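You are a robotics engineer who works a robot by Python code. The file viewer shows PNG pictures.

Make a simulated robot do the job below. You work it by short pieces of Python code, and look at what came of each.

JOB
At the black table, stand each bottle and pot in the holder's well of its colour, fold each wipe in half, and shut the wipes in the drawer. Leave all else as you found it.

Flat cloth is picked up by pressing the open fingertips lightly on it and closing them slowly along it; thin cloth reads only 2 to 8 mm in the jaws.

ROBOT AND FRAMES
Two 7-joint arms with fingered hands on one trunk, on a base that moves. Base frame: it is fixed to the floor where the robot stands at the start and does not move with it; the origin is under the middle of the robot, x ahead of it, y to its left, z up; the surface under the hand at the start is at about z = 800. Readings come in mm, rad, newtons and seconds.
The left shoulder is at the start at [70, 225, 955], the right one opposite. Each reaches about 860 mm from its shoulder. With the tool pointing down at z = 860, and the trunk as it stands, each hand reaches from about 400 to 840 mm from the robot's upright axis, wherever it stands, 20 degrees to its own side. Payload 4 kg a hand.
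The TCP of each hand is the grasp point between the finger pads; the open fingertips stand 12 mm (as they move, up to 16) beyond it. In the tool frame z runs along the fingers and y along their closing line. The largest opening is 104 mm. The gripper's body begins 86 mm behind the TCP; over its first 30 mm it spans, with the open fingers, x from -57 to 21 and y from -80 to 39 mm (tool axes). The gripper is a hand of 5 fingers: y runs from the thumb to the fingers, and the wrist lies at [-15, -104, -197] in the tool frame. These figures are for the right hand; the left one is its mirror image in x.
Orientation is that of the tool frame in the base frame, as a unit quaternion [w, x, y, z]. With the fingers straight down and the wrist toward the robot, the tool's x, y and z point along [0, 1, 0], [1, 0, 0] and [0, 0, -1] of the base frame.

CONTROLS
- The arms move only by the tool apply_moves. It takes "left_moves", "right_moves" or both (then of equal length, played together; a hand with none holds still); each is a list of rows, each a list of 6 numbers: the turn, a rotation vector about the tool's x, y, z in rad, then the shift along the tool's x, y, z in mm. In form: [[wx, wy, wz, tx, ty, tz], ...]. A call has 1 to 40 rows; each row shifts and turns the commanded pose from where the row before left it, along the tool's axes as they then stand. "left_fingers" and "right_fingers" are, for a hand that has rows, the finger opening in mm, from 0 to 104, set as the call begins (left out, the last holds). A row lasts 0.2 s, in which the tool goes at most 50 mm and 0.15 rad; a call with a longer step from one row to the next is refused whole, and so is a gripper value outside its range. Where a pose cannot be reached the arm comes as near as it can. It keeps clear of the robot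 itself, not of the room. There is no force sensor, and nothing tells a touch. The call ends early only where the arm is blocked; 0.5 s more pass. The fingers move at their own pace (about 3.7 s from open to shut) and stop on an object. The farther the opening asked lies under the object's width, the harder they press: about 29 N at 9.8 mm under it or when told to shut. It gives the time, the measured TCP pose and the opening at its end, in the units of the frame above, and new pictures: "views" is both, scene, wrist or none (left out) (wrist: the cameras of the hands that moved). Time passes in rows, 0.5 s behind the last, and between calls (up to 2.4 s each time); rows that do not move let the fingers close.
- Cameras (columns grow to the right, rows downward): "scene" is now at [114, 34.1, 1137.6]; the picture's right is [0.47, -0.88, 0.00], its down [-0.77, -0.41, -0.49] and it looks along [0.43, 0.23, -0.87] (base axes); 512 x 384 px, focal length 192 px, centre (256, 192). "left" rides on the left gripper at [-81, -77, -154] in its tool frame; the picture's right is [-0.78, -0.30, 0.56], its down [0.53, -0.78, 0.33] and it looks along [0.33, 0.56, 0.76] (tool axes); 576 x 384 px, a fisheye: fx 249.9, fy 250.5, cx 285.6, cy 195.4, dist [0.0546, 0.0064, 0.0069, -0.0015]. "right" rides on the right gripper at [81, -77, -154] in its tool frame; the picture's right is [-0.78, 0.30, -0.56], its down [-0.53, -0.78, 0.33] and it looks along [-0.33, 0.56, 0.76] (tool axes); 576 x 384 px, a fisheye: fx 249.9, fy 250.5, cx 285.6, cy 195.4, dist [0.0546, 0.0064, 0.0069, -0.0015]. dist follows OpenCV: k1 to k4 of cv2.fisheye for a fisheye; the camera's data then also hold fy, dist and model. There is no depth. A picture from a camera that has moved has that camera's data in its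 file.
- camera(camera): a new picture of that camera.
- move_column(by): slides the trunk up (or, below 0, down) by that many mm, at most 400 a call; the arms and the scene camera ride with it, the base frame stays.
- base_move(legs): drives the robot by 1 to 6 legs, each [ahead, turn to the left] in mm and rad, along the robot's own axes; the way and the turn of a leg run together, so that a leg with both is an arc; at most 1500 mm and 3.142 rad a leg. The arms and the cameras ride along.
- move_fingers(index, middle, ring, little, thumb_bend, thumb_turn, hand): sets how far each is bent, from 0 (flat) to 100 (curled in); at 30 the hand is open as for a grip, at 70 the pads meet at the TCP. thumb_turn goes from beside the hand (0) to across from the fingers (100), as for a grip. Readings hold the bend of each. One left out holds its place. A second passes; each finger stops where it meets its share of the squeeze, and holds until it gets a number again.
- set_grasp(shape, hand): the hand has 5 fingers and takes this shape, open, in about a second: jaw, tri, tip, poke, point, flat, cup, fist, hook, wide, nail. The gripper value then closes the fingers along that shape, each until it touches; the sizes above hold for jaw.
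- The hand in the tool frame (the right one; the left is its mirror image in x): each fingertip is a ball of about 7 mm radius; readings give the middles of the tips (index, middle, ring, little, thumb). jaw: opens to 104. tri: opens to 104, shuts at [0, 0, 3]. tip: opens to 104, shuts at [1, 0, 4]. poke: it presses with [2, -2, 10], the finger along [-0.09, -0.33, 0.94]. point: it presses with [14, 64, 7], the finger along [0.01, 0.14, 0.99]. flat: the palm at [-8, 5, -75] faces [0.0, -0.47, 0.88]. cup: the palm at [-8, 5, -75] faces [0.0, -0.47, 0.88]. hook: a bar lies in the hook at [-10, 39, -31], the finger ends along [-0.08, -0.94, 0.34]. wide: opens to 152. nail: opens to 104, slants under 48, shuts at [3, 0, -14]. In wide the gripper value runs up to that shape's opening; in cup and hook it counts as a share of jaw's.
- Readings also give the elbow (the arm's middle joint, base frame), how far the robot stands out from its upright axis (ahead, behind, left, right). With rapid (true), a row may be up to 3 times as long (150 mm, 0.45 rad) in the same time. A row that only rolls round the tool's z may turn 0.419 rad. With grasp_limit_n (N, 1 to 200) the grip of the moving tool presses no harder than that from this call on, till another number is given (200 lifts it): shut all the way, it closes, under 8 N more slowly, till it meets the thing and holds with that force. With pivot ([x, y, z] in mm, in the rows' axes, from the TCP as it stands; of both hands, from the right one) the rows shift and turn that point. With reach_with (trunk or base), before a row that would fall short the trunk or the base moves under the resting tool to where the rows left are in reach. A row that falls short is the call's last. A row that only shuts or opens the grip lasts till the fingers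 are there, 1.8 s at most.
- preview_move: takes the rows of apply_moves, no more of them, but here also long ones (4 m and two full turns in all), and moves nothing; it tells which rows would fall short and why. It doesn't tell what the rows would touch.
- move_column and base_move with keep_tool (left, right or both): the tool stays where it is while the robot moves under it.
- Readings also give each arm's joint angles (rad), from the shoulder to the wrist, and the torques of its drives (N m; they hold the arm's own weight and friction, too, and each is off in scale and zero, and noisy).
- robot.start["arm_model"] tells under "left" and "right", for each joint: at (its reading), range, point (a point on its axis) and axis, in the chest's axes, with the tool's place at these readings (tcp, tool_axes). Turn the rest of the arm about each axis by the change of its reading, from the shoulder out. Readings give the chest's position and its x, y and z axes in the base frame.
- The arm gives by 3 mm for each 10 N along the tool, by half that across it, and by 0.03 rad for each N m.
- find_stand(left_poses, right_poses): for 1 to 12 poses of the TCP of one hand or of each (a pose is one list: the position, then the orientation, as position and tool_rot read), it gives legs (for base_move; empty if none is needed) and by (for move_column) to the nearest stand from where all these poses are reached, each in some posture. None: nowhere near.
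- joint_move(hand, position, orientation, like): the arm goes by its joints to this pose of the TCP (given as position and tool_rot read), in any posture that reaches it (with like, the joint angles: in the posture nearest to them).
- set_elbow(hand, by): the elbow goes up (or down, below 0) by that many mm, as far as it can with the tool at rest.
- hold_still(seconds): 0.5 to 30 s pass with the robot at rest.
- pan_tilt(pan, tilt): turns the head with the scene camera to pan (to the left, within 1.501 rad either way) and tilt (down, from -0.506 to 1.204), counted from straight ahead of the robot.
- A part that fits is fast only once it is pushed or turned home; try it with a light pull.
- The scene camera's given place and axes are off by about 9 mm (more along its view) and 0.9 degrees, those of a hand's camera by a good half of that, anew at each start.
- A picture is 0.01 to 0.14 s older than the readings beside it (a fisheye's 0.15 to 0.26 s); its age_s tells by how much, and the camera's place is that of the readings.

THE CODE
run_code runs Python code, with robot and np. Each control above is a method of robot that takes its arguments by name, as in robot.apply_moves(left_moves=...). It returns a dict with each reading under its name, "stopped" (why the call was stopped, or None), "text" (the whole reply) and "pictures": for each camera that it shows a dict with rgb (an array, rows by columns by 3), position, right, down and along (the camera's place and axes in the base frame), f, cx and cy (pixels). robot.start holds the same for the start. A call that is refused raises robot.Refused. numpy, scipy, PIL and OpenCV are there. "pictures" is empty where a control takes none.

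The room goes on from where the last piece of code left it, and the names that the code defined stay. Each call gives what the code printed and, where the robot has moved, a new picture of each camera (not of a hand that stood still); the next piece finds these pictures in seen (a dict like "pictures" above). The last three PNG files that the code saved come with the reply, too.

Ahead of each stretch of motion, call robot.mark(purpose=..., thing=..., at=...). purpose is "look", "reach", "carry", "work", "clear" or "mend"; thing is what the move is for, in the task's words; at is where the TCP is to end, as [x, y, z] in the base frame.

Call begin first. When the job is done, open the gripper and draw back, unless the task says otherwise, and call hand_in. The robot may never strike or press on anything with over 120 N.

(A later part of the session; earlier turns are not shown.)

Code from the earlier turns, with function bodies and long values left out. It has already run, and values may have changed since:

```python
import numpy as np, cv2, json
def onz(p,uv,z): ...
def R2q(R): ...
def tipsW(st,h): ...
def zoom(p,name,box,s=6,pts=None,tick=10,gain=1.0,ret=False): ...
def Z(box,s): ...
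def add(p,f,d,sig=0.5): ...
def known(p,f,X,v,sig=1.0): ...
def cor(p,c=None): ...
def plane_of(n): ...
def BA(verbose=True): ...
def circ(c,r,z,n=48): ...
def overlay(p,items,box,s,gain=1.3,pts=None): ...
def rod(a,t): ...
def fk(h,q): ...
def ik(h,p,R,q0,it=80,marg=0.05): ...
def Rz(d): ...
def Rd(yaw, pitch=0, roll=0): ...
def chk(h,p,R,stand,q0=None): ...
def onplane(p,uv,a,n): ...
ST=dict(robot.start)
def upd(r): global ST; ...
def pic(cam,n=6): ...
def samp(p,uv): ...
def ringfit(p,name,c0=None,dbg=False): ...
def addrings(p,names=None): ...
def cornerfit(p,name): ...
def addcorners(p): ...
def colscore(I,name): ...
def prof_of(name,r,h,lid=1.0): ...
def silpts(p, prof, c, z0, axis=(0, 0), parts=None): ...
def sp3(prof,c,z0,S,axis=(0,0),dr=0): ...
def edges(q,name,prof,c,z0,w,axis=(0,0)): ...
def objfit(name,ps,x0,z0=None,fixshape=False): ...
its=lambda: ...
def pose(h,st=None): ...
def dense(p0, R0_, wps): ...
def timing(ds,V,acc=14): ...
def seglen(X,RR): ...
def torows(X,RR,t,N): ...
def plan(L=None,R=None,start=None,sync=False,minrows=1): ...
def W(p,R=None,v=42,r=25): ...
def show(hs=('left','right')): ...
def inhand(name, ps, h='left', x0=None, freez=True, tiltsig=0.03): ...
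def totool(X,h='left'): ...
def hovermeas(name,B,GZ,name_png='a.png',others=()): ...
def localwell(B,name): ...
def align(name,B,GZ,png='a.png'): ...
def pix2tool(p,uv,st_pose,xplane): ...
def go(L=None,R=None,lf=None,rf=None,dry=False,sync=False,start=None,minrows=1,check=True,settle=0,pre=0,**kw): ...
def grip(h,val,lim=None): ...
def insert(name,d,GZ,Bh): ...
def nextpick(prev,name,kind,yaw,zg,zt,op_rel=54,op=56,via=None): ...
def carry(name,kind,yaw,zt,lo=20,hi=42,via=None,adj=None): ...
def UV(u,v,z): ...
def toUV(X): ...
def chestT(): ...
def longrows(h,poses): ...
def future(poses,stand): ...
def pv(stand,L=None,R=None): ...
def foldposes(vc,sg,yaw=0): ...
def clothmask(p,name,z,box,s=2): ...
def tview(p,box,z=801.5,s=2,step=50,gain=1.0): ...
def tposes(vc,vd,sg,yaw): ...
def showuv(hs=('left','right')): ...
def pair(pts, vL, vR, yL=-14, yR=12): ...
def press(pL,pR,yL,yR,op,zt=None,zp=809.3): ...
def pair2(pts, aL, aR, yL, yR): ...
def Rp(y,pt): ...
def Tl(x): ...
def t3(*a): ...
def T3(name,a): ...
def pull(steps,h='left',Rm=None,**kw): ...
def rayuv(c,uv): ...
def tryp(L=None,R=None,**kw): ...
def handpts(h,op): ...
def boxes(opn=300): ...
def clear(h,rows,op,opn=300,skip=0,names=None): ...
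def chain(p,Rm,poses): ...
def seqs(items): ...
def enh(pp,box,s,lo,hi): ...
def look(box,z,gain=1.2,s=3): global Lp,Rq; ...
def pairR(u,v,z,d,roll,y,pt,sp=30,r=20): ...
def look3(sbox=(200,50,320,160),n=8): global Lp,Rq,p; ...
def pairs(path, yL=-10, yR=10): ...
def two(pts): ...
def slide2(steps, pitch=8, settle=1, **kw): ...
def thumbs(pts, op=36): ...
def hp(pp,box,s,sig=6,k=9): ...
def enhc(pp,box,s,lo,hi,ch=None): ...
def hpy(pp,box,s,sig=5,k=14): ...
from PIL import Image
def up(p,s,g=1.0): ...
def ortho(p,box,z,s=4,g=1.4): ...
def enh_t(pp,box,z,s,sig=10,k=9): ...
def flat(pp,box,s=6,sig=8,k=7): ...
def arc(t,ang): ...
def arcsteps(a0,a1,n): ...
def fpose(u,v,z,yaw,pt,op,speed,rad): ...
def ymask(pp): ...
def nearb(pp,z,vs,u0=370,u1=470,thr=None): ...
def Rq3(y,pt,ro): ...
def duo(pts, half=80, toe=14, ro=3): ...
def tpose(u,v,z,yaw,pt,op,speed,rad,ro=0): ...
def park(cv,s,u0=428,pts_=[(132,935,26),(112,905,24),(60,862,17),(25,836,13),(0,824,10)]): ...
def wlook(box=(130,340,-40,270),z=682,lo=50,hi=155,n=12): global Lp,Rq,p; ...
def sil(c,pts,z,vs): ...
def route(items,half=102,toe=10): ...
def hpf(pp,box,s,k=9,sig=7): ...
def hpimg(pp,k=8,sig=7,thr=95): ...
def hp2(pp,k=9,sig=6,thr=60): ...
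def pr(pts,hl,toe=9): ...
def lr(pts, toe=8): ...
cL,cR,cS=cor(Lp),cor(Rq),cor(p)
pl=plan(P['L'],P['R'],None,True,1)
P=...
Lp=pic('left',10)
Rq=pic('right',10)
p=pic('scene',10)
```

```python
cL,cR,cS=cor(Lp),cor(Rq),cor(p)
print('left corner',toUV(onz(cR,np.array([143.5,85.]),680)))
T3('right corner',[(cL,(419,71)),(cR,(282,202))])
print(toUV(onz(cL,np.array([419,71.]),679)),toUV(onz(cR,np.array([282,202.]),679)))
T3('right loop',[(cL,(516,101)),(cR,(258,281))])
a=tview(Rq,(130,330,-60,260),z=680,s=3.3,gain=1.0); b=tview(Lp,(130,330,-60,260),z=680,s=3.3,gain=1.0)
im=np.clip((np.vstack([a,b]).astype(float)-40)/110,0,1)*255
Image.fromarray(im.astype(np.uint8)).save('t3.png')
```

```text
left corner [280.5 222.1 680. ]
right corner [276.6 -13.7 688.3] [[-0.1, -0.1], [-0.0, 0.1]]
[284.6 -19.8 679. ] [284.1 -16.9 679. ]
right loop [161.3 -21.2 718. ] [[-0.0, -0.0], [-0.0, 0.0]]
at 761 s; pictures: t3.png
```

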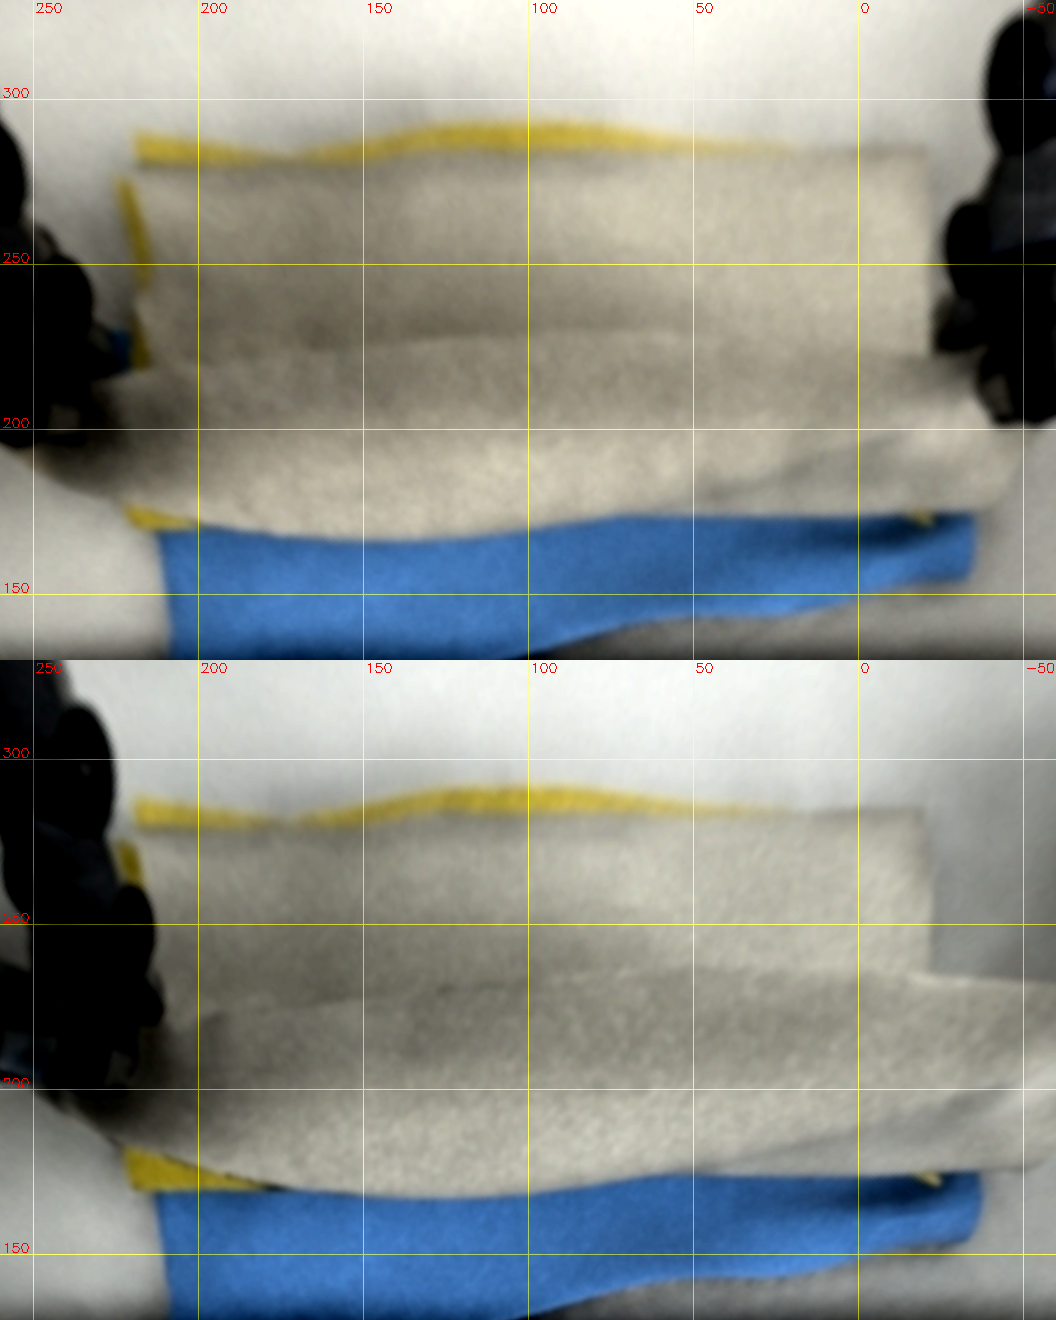

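```python
robot.mark(purpose='work',thing='white wipe',at=UV(233,201,700).tolist())
P=lr([(212,199,748,212,0,768,7,13,14),(240,201,724,251,3,728,11,12,10),(233,201,701,243,4,701,7,8,0)])
print(tryp(**P,sync=True))
r=go(**P,sync=True,settle=2); showuv()
def wl(box=(130,330,-60,260),z=684,n=14,lo=35,hi=150):
    global Lp,Rq
    Lp=pic('left',n); Rq=pic('right',n)
    a=tview(Rq,box,z=z,s=3.3,gain=1.0); b=tview(Lp,box,z=z,s=3.3,gain=1.0)
    im=np.clip((np.vstack([a,b]).astype(float)-lo)/(hi-lo),0,1)*255
    Image.fromarray(im.astype(np.uint8)).save('t3.png')
    Image.fromarray(np.hstack([enhc(Lp,(220,10,540,340),2.5,lo-10,hi),enhc(Rq,(36,10,356,340),2.5,lo-10,hi)])).save('lr2.png')
wl()
```

```text
(12, 'every row is in reach')
left [204.9 230.5 701.7] yaw/pitch/roll [-0.7  7.2  0.9] open 0.0 elbow [1.0, 541.0, 933.0] q [1.07, 0.77, -1.67, 2.22, 0.24, -1.35, 1.5]
right [240.3  35.1 701.5] yaw/pitch/roll [15.4  6.7 -0.9] open 0.0 elbow [178.0, -265.0, 1055.0] q [1.61, 0.54, -2.25, 2.18, -2.79, 1.21, -1.17]
t 763.7 base [-229.5, 71.3, 0.132] chest z 1054.4
left uv [233.2 201.8 701.7] ypr [-8.2  7.2  0.9] open 0.0 tips z [698.3 697.6 702.8 715.1 698.1] tq [12.0, 2.13, 6.2, 2.84, -0.94, 0.13, 0.01]
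right uv [242.8   3.4 701.5] ypr [ 7.9  6.7 -0.9] open 0.0 tips z [697.5 698.  702.3 714.6 697.5] tq [14.61, 0.12, 4.69, 1.48, -0.59, 0.18, 0.06]
at 764 s; pictures: scene, right, left, t3.png, lr2.png
```

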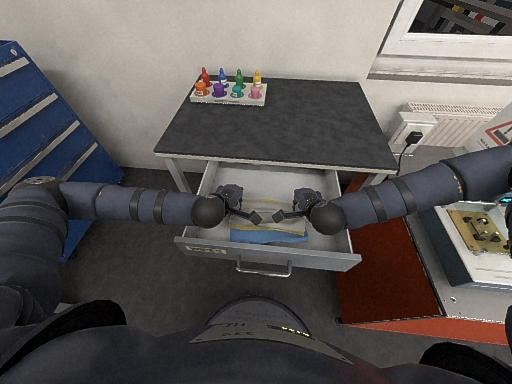

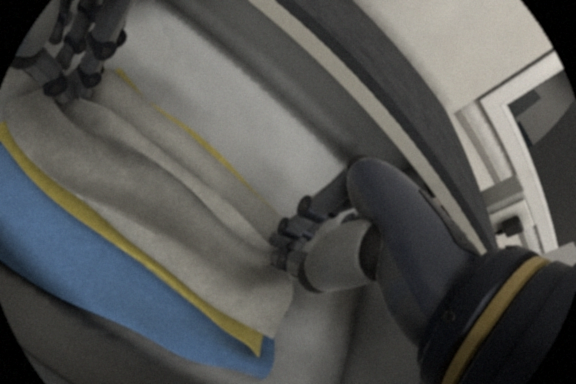

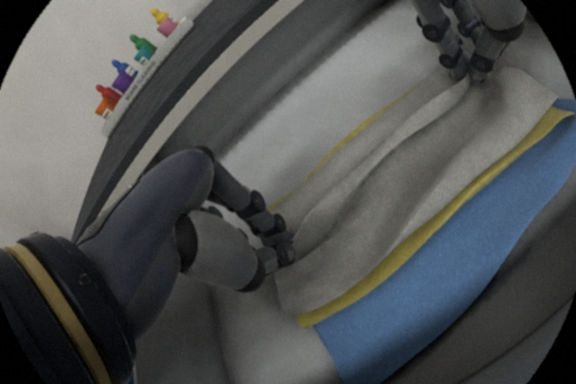

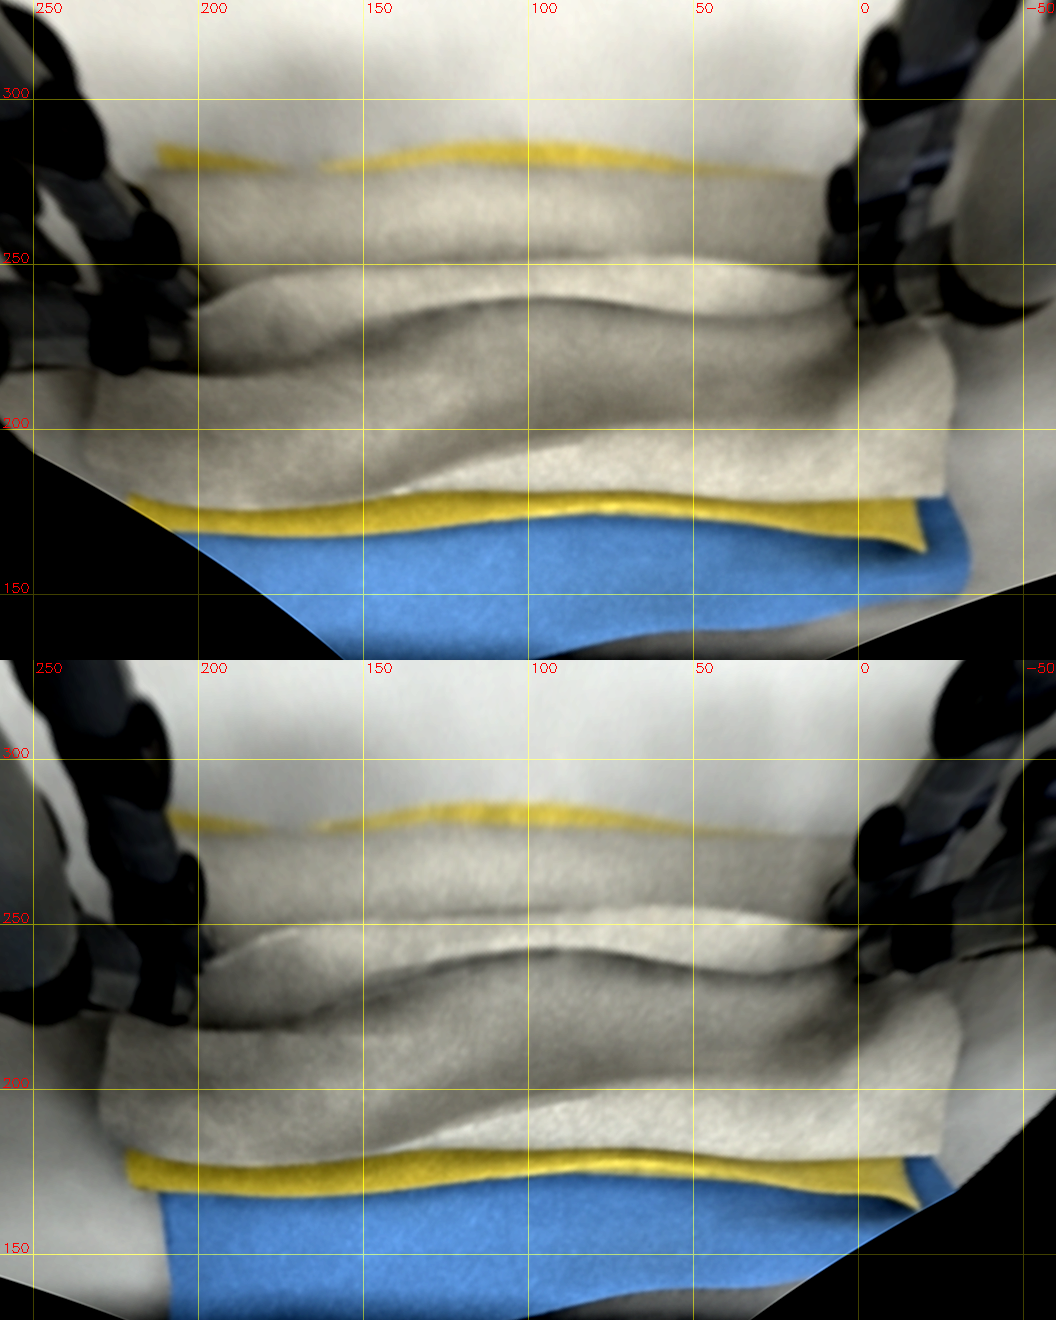

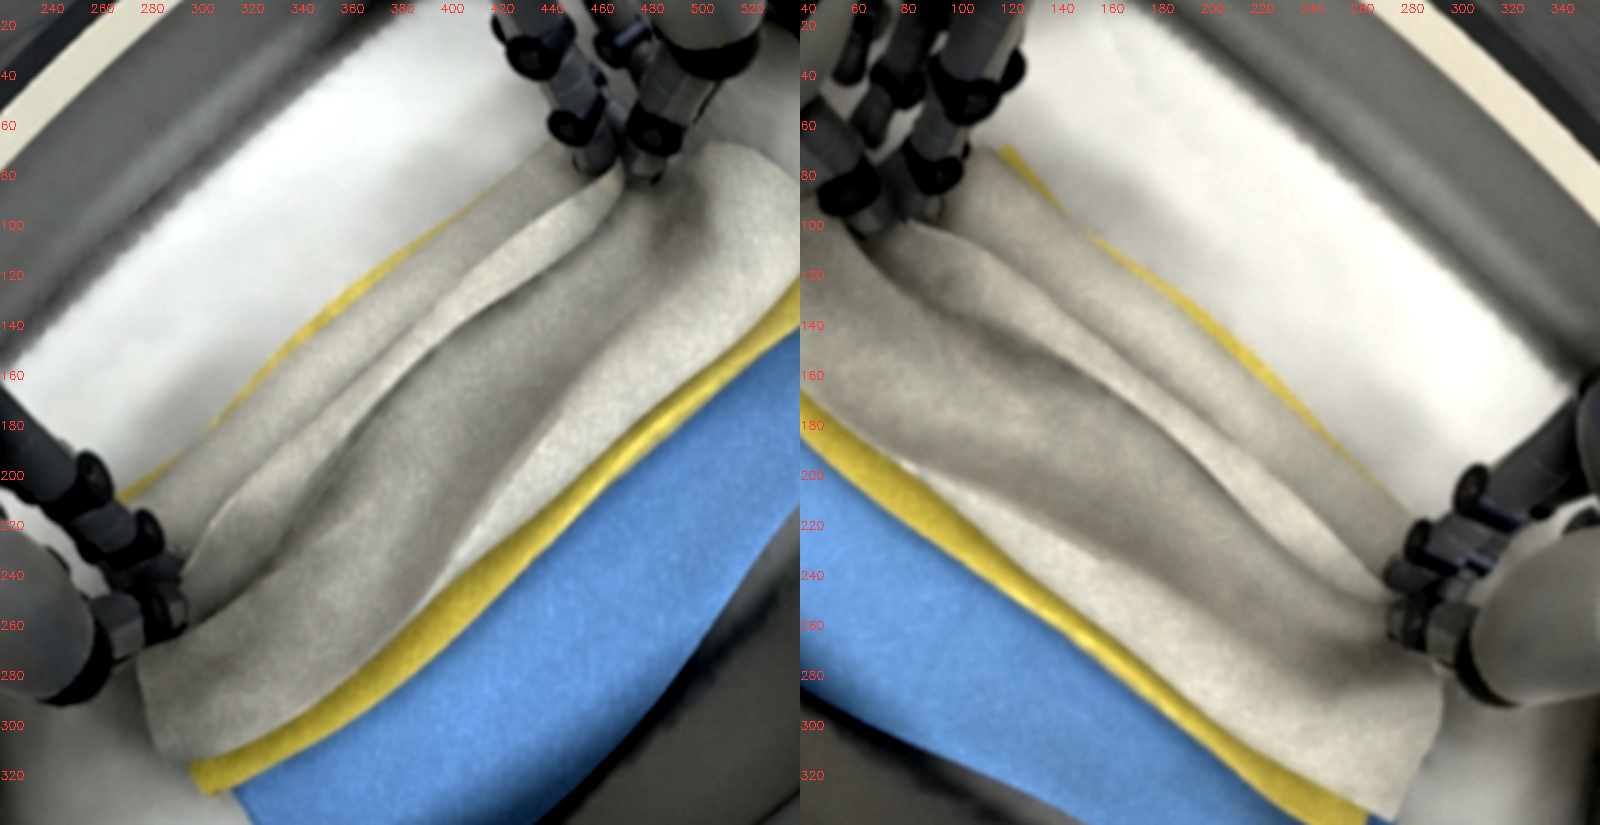

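```python
robot.mark(purpose='work',thing='white wipe',at=UV(245,200,686).tolist())
P=lr([(232,201.5,684.8,241,3.5,684.8,2.5,6,0)])
r=go(**P,sync=True,settle=1); showuv()
for h in ('left','right'): print(h,np.array([toUV(x) for x in tipsW(ST,h)]).round(1).tolist())
wl()
```

```text
left [204.3 229.6 689.2] yaw/pitch/roll [-0.7  2.5  0.3] open 0.0 elbow [4.0, 539.0, 932.0] q [1.08, 0.76, -1.65, 2.17, 0.34, -1.32, 1.46]
right [239.5  35.9 689.5] yaw/pitch/roll [15.4  3.1 -0.4] open 0.0 elbow [178.0, -265.0, 1049.0] q [1.6, 0.54, -2.23, 2.13, -2.71, 1.15, -1.22]
t 765.1 base [-229.5, 71.3, 0.13] chest z 1053.4
left uv [232.5 201.  689.2] ypr [-8.2  2.5  0.3] open 0.0 tips z [685.9 684.9 690.  702.  686.7] tq [9.02, 2.74, 2.98, 2.03, 0.35, -0.13, -0.13]
right uv [242.1   4.3 689.5] ypr [ 7.9  3.1 -0.4] open 0.0 tips z [685.5 685.8 690.1 702.2 686.2] tq [10.72, -0.12, 2.01, 2.06, 0.48, -0.44, 0.08]
left [[230.5, 195.0, 685.9], [233.9, 208.4, 684.9], [236.2, 228.4, 690.0], [239.3, 243.2, 702.0], [220.1, 201.3, 686.7]]
right [[241.7, 11.6, 685.5], [244.3, -3.2, 685.8], [244.9, -23.8, 690.1], [249.3, -37.5, 702.2], [232.3, 2.7, 686.2]]
at 765 s; pictures: scene, right, left, t3.png, lr2.png
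```

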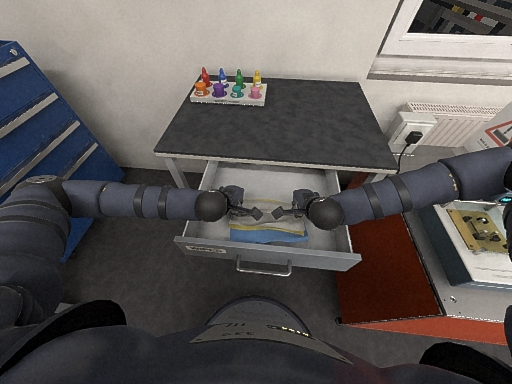

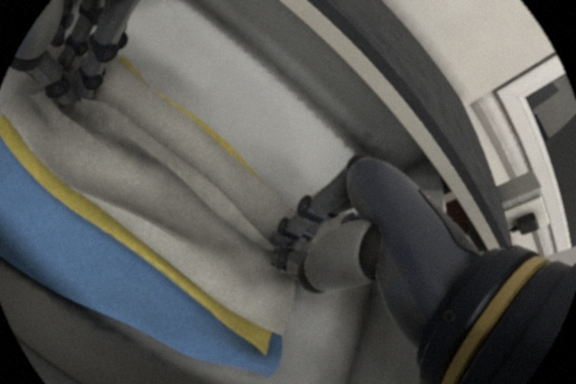

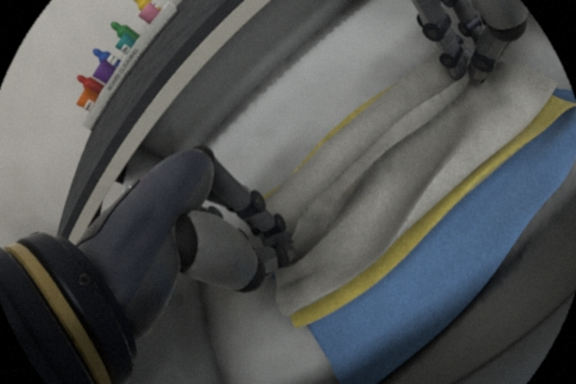

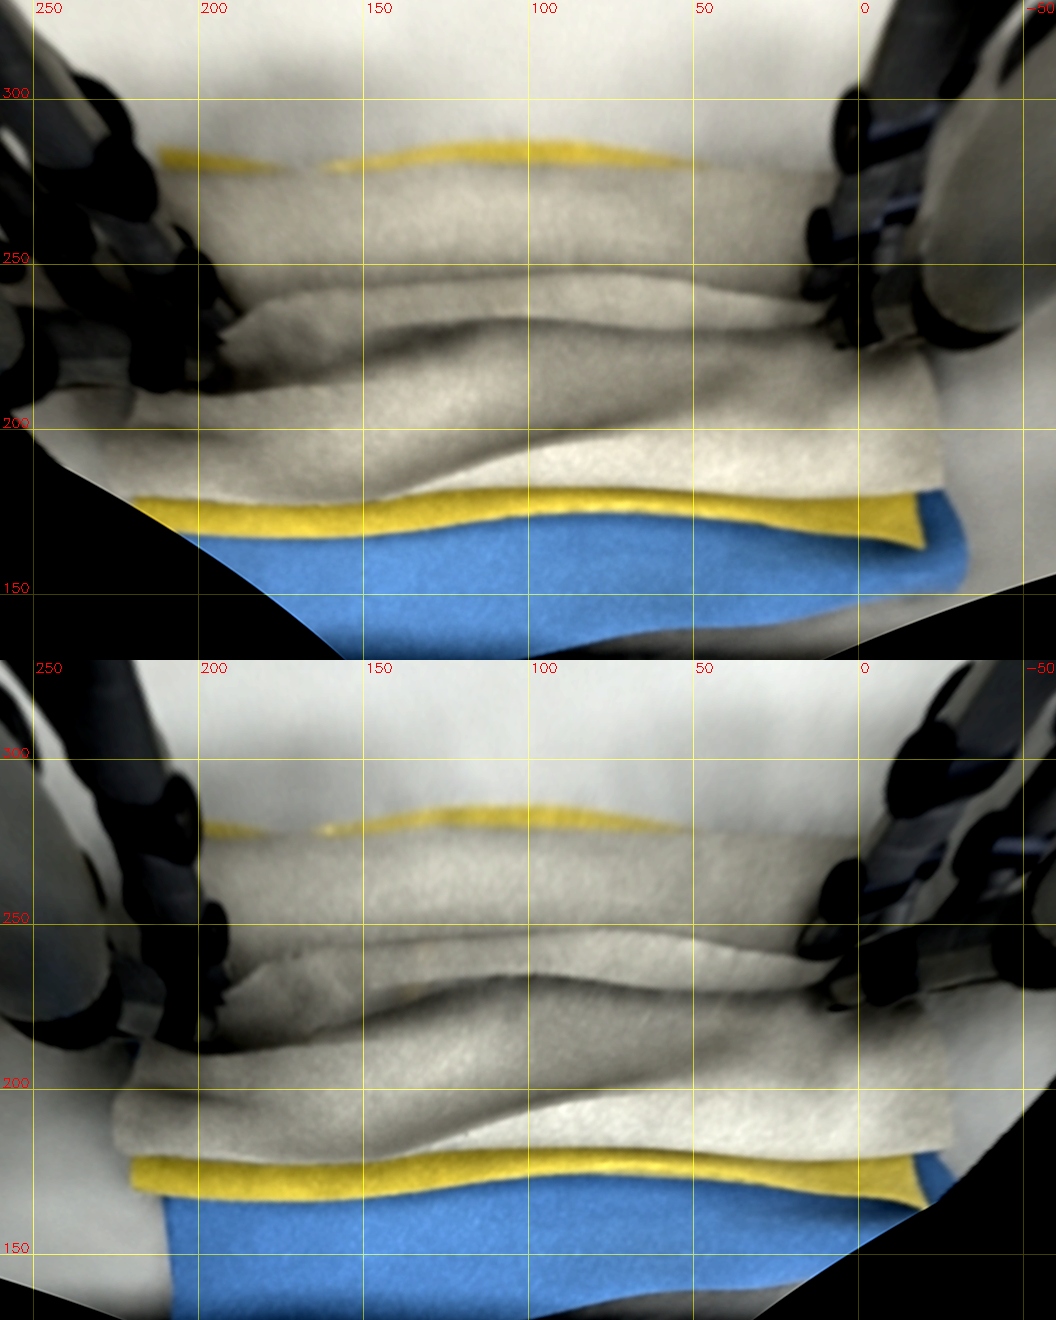

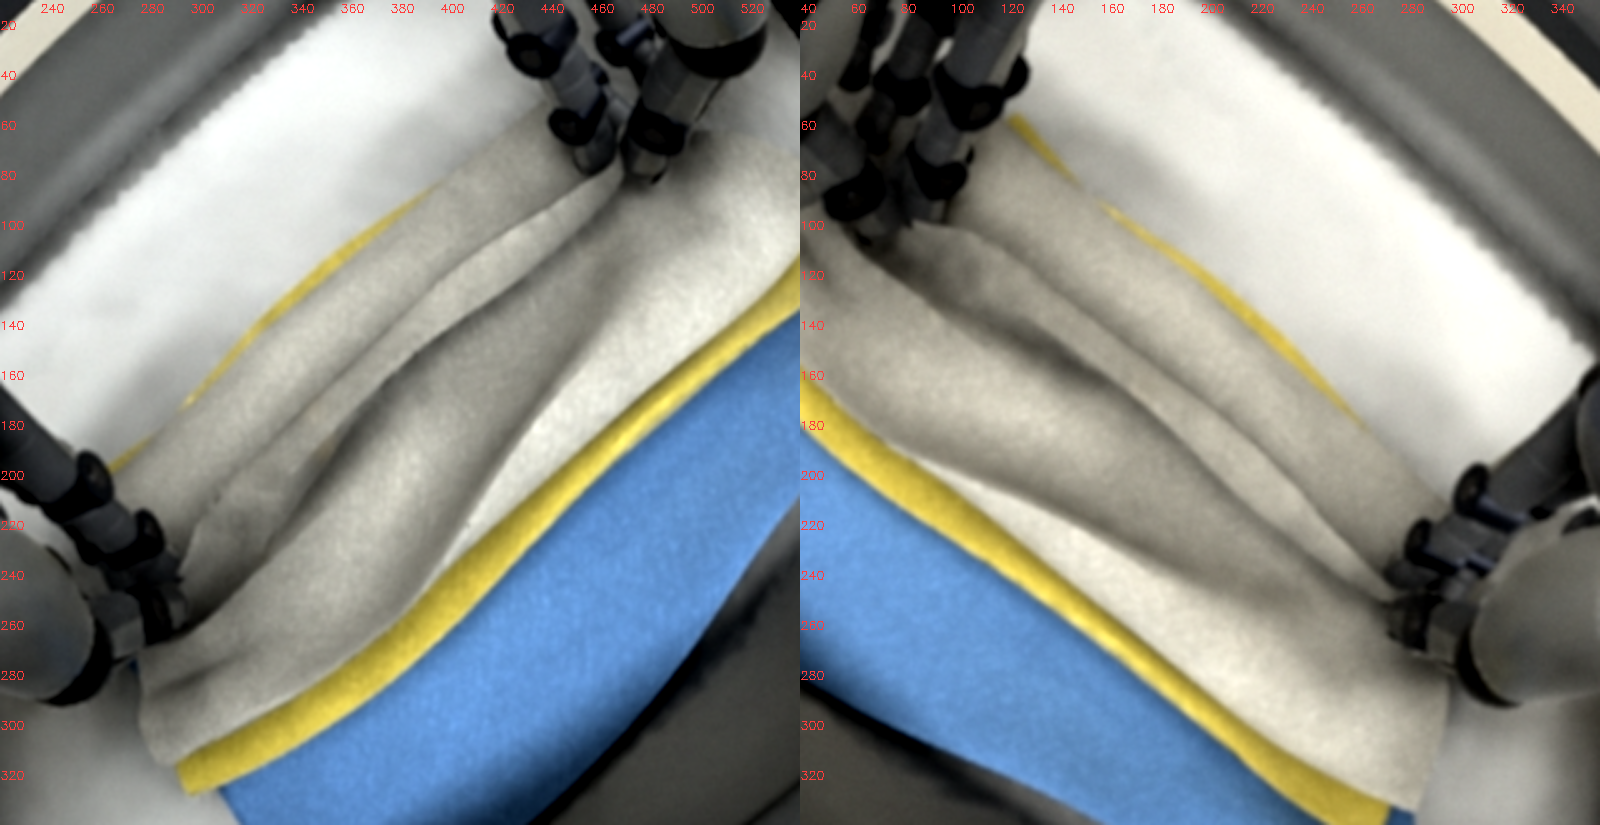

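```python
robot.mark(purpose='work',thing='white wipe',at=UV(246,199,688).tolist())
rl=[[0,0,0,0,1.0,-0.4]]+[[0,0,0,0,2.4,-0.1]]*5+[[0.]*6]*3
rr=[[0,0,0,0,1.0,-0.4]]+[[0,0,0,0,2.3,-0.15]]*3+[[0.]*6]*5
r=upd(robot.apply_moves(left_moves=rl,right_moves=rr,left_fingers=32,right_fingers=22)); print(r['stopped']); showuv()
for h in ('left','right'): print(h,np.array([toUV(x) for x in tipsW(ST,h)]).round(1).tolist())
wl()
```

```text
None
left uv [245.  199.3 687.1] ypr [-8.2  2.3  0.2] open 21.8 tips z [683.9 684.1 687.8 701.1 685.8] tq [12.01, 2.04, 5.57, 2.94, -0.4, -0.05, -0.02]
right uv [249.1   5.4 687.2] ypr [ 7.9  2.9 -0.4] open 17.5 tips z [684.2 684.9 687.5 700.1 686. ] tq [13.6, -0.29, 3.53, 1.68, -0.15, 0.11, 0.1]
left [[263.7, 191.4, 683.9], [267.3, 207.2, 684.1], [266.0, 224.9, 687.8], [269.4, 238.9, 701.1], [236.6, 199.4, 685.8]]
right [[265.7, 14.0, 684.2], [266.6, -3.0, 684.9], [266.5, -19.5, 687.5], [270.1, -34.8, 700.1], [242.3, 4.8, 686.0]]
at 768 s; pictures: scene, right, left, t3.png, lr2.png
```

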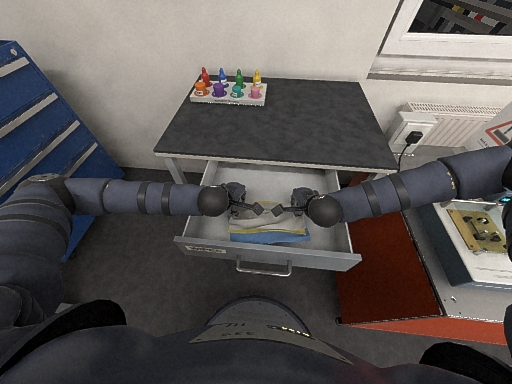

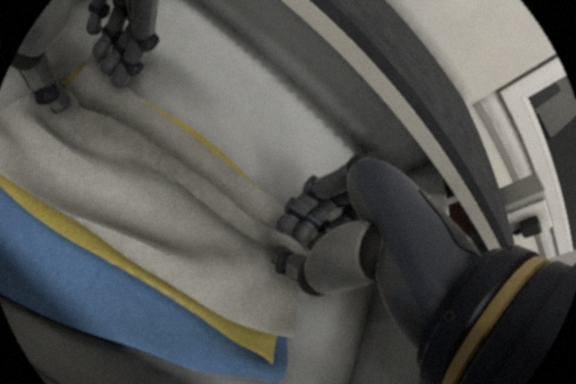

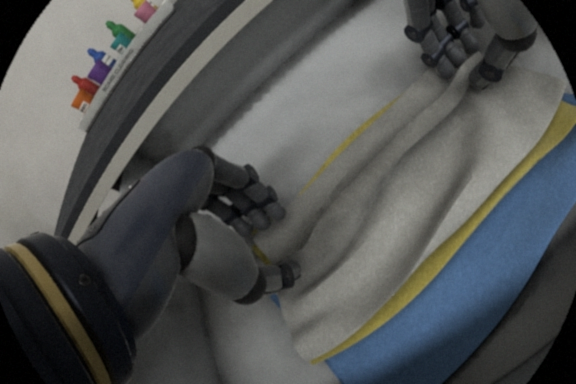

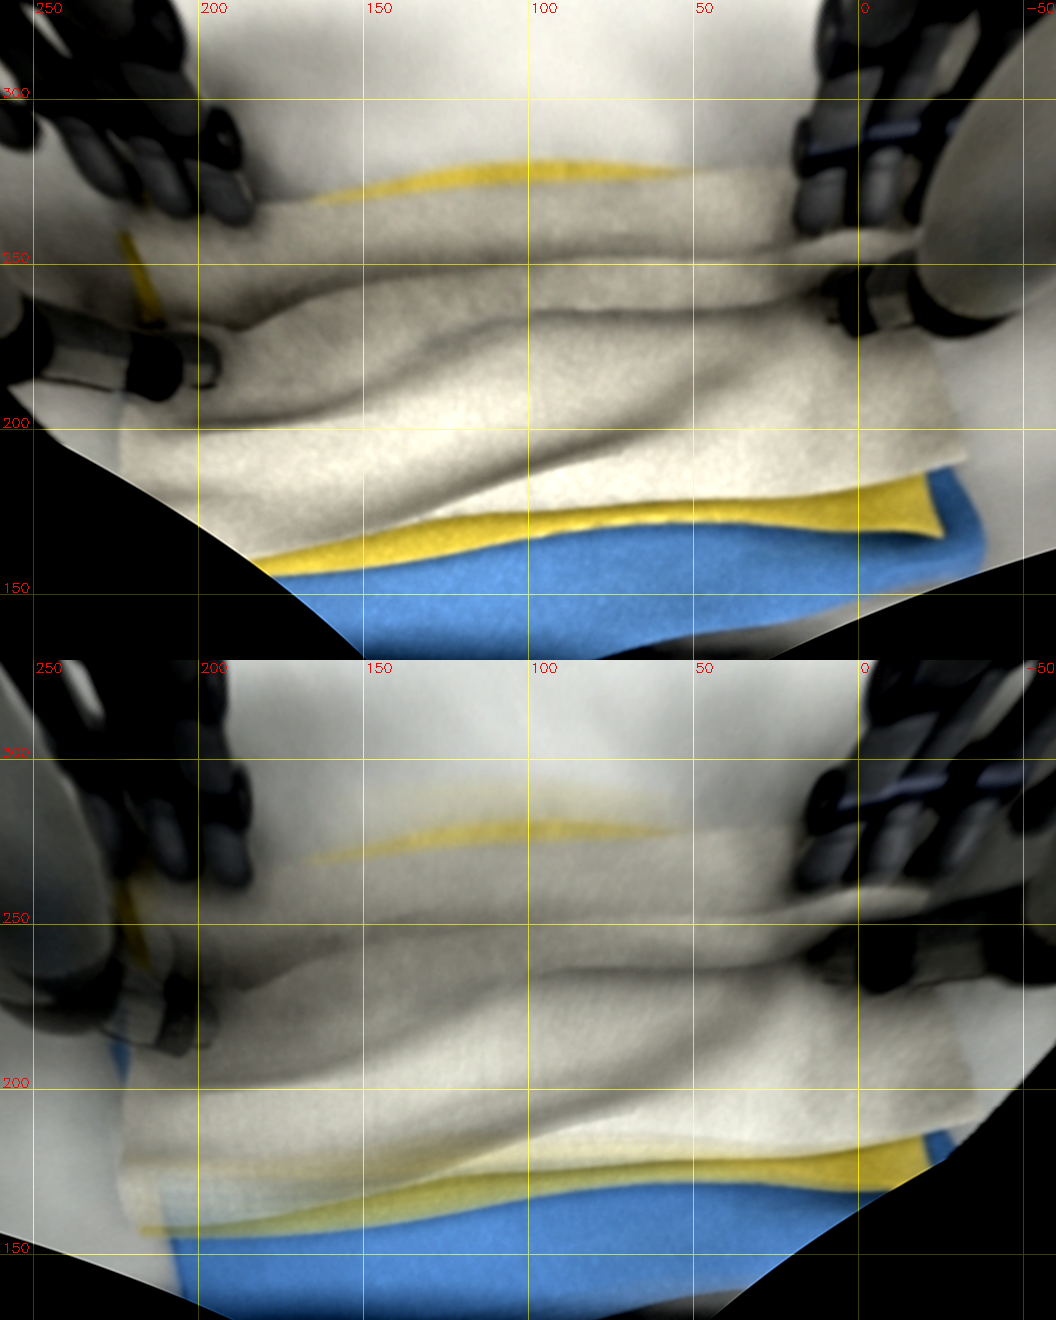

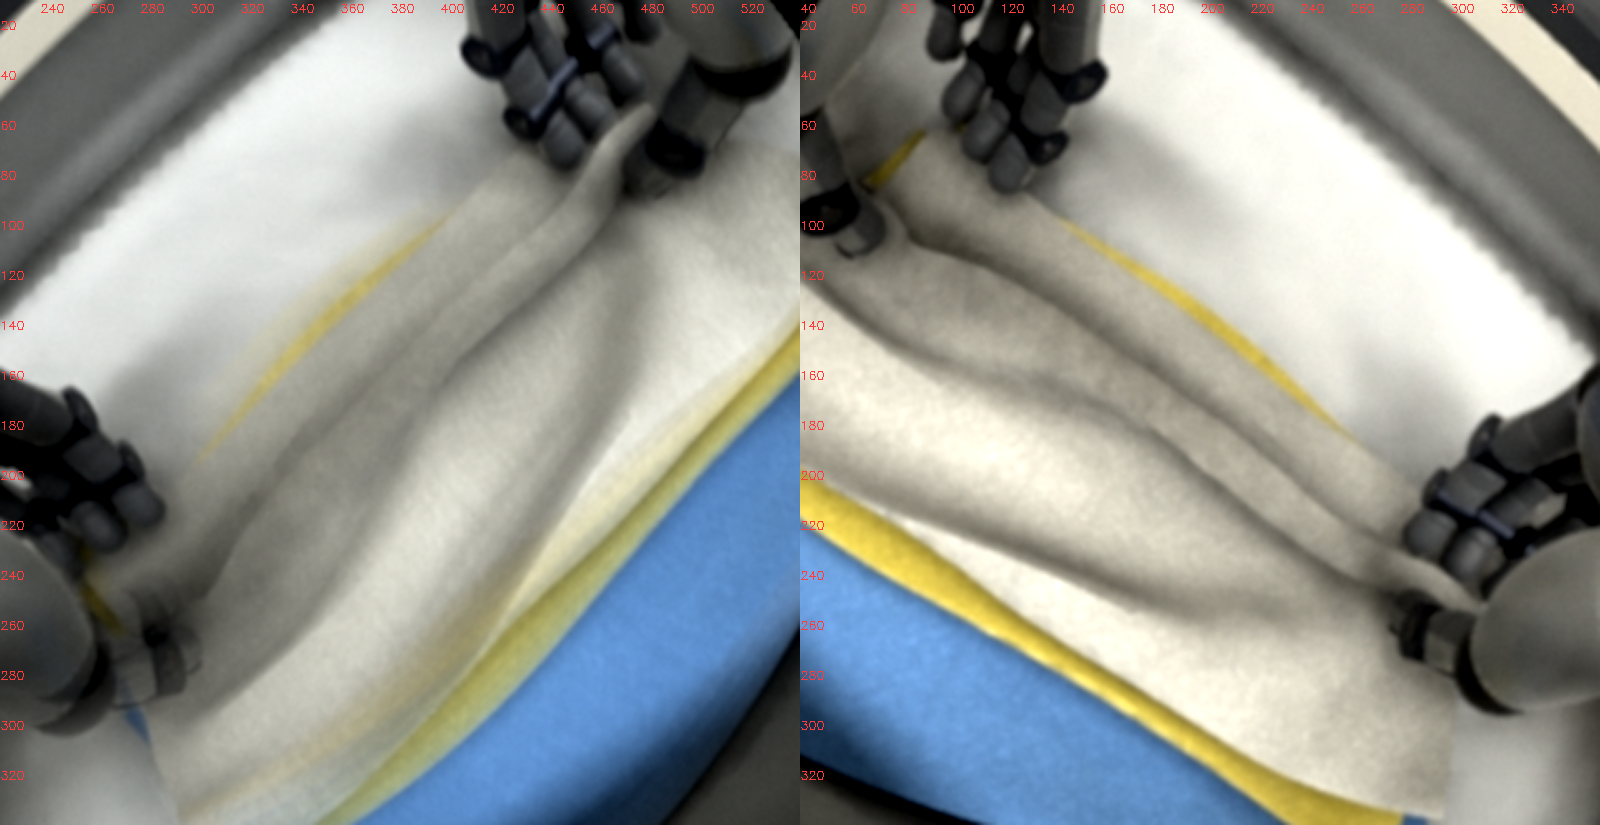

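```python
robot.mark(purpose='clear',thing='white wipe',at=UV(245,203,750).tolist())
P=lr([(245,200,705,249,5,705,2.5,8,6),(243,204,752,245,0,752,2.5,18,0)])
r=go(**P,sync=True,settle=2); showuv()
wl(n=20)
p=pic('scene',16); Image.fromarray(enhc(p,(215,180,325,255),13,60,190)).save('s.png')
```

```text
left [213.6 234.2 750.8] yaw/pitch/roll [-0.1  2.4  0.8] open 32.9 elbow [13.0, 544.0, 962.0] q [1.19, 0.78, -1.57, 2.24, 0.52, -1.41, 1.41]
right [243.1  30.9 750.7] yaw/pitch/roll [15.4  2.2 -0.3] open 22.7 elbow [167.0, -283.0, 1094.0] q [1.75, 0.6, -2.18, 2.22, -2.53, 1.14, -1.31]
t 769.7 base [-229.5, 71.3, 0.132] chest z 1054.2
left uv [242.3 204.3 750.8] ypr [-7.6  2.4  0.8] open 32.9 tips z [747.6 747.4 752.3 765.3 746.7] tq [12.91, 0.8, 6.51, 1.74, -0.89, 0.26, 0.02]
right uv [245.1  -1.1 750.7] ypr [ 7.9  2.2 -0.3] open 22.7 tips z [747.3 748.  750.3 763.4 747.2] tq [13.85, -1.03, 5.02, 0.58, -0.63, 0.07, 0.13]
at 770 s; pictures: scene, right, left, t3.png, lr2.png, s.png
```

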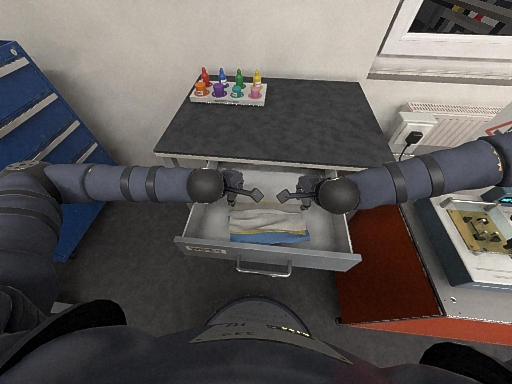

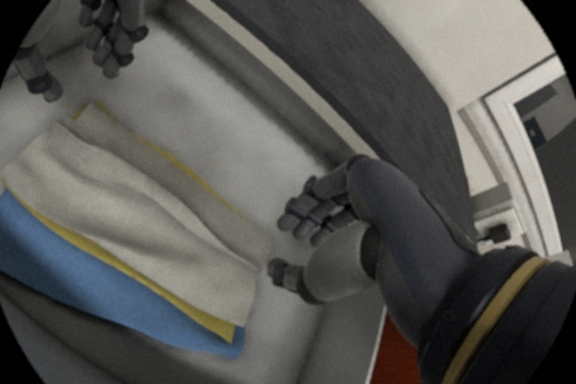

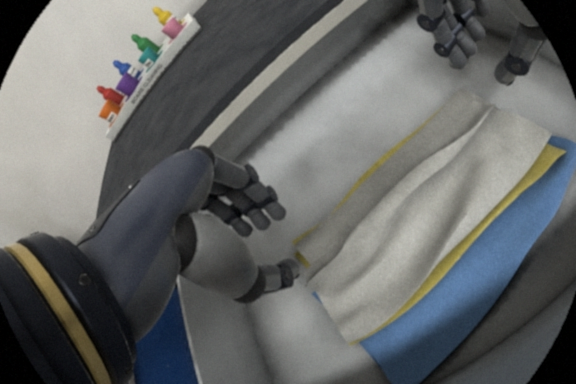

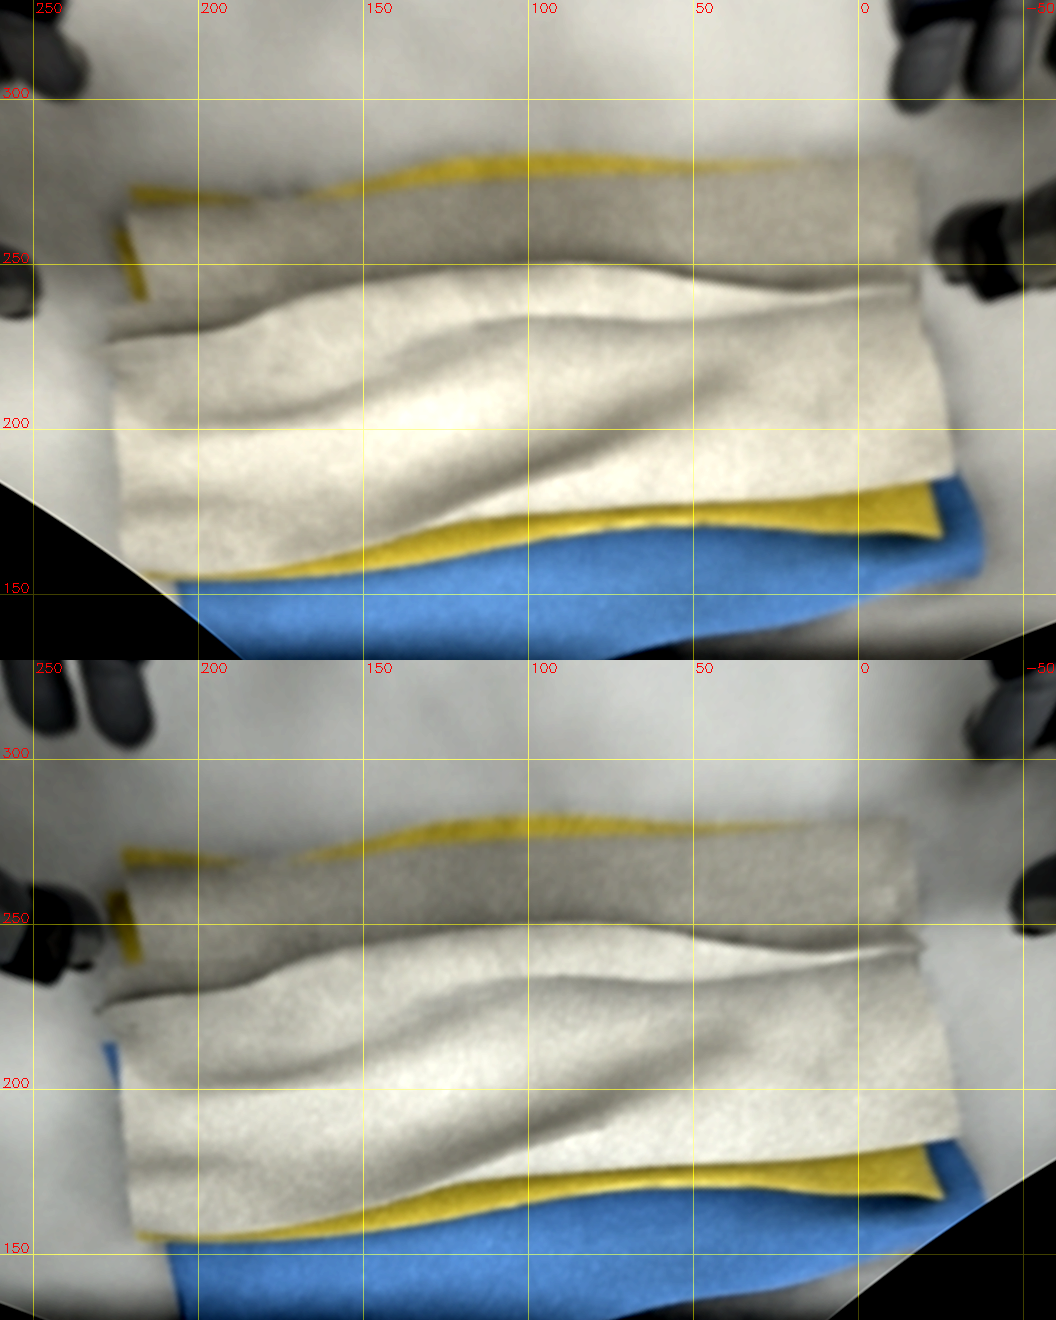

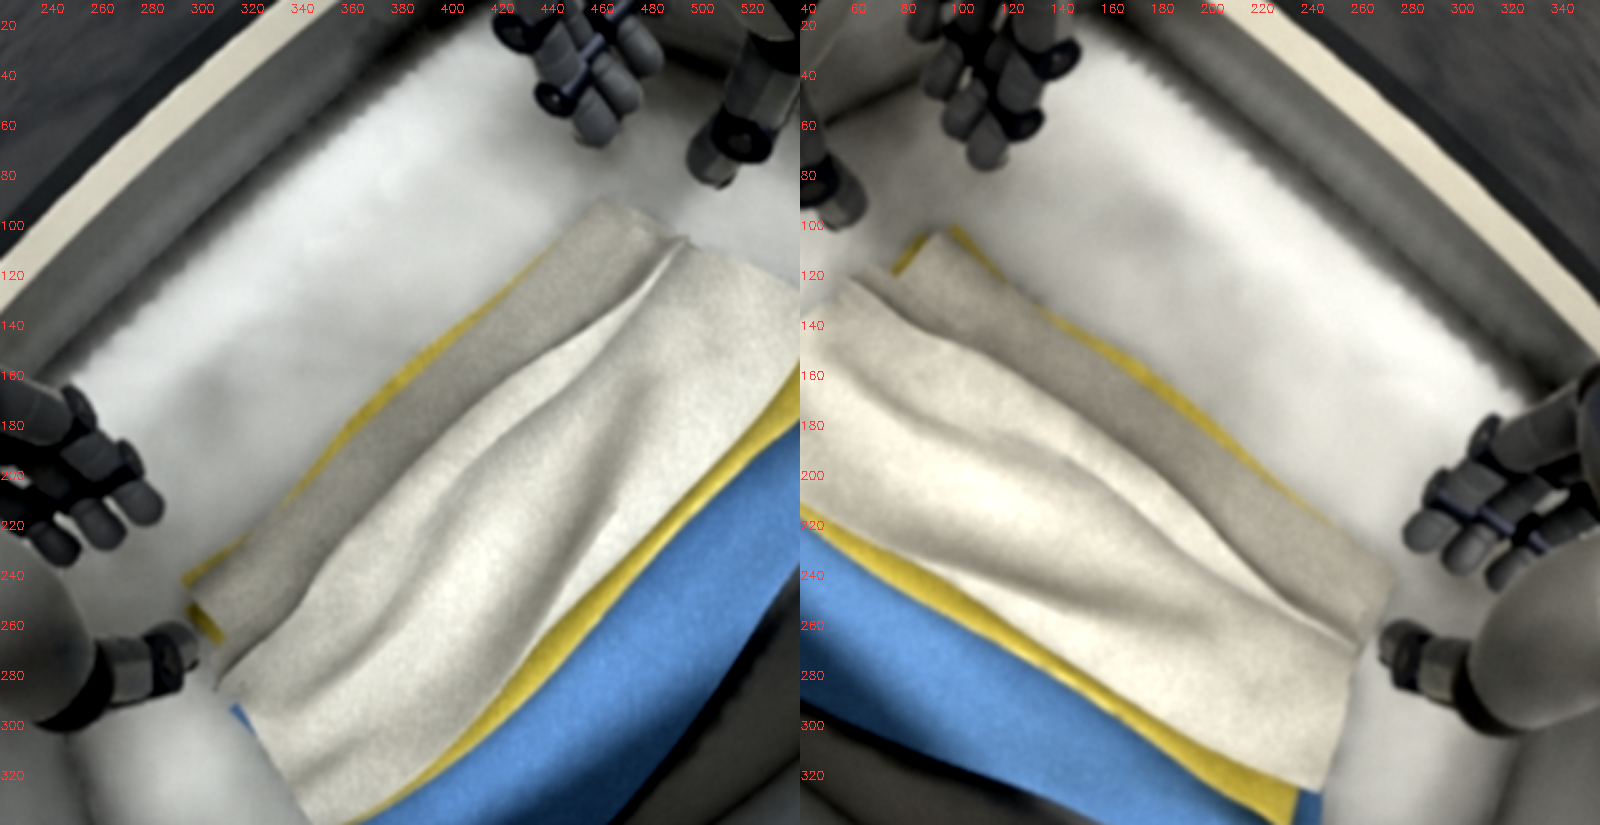

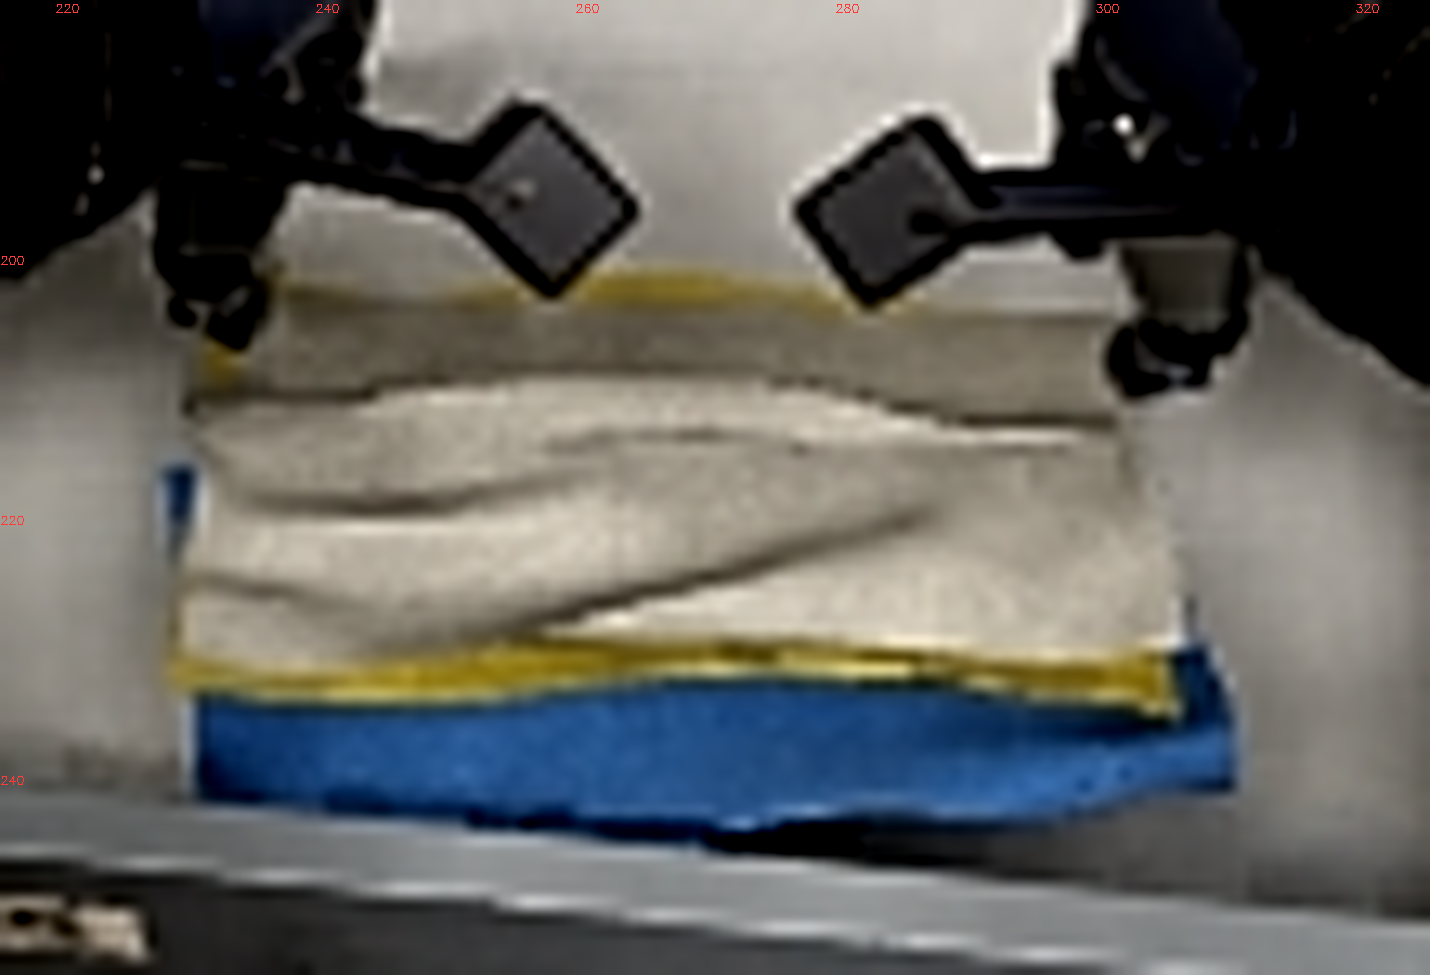

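```python
Lp=pic('left',30); Rq=pic('right',30)
a=np.hstack([enhc(Lp,(445,75,575,175),6,70,150),enhc(Rq,(195,225,295,345),6,70,150)[:600]])
b=np.hstack([enhc(Lp,(280,230,410,350),6,60,150)[:720],enhc(Rq,(0,90,100,210),6,60,150)])
Image.fromarray(a).save('a.png'); Image.fromarray(b).save('b.png')
cL,cR,cS=cor(Lp),cor(Rq),cor(p)
T3('right ridge end',[(cL,(494,105)),(cR,(260,268)),(cS,(301,213))])
T3('right crest end',[(cL,(551,134)),(cR,(243,327)),(cS,(305.5,229.5))])
T3('left ridge end',[(cL,(305,285)),(cR,(54,120)),(cS,(229,212))])
T3('left lower corner',[(cL,(295,248)),(cR,(90,103))])
T3('right lower corner',[(cL,(463,89)),(cR,(273,238))])
```

```text
right ridge end [239.8 -12.9 693.1] [[-0.7, -0.8], [-1.1, 0.8], [0.1, -0.1]]
right crest end [184.7 -26.6 687.9] [[0.0, 0.5], [-1.1, 0.2], [0.3, -0.3]]
left ridge end [224.  228.6 685.7] [[1.3, -1.3], [-1.2, 0.2], [-0.3, -0.2]]
left lower corner [267.8 226.5 676.8] [[-0.1, -0.1], [-0.1, 0.1]]
right lower corner [279.1 -13.8 686.1] [[-1.0, -0.9], [-0.7, 1.1]]
at 770 s; pictures: a.png, b.png
```

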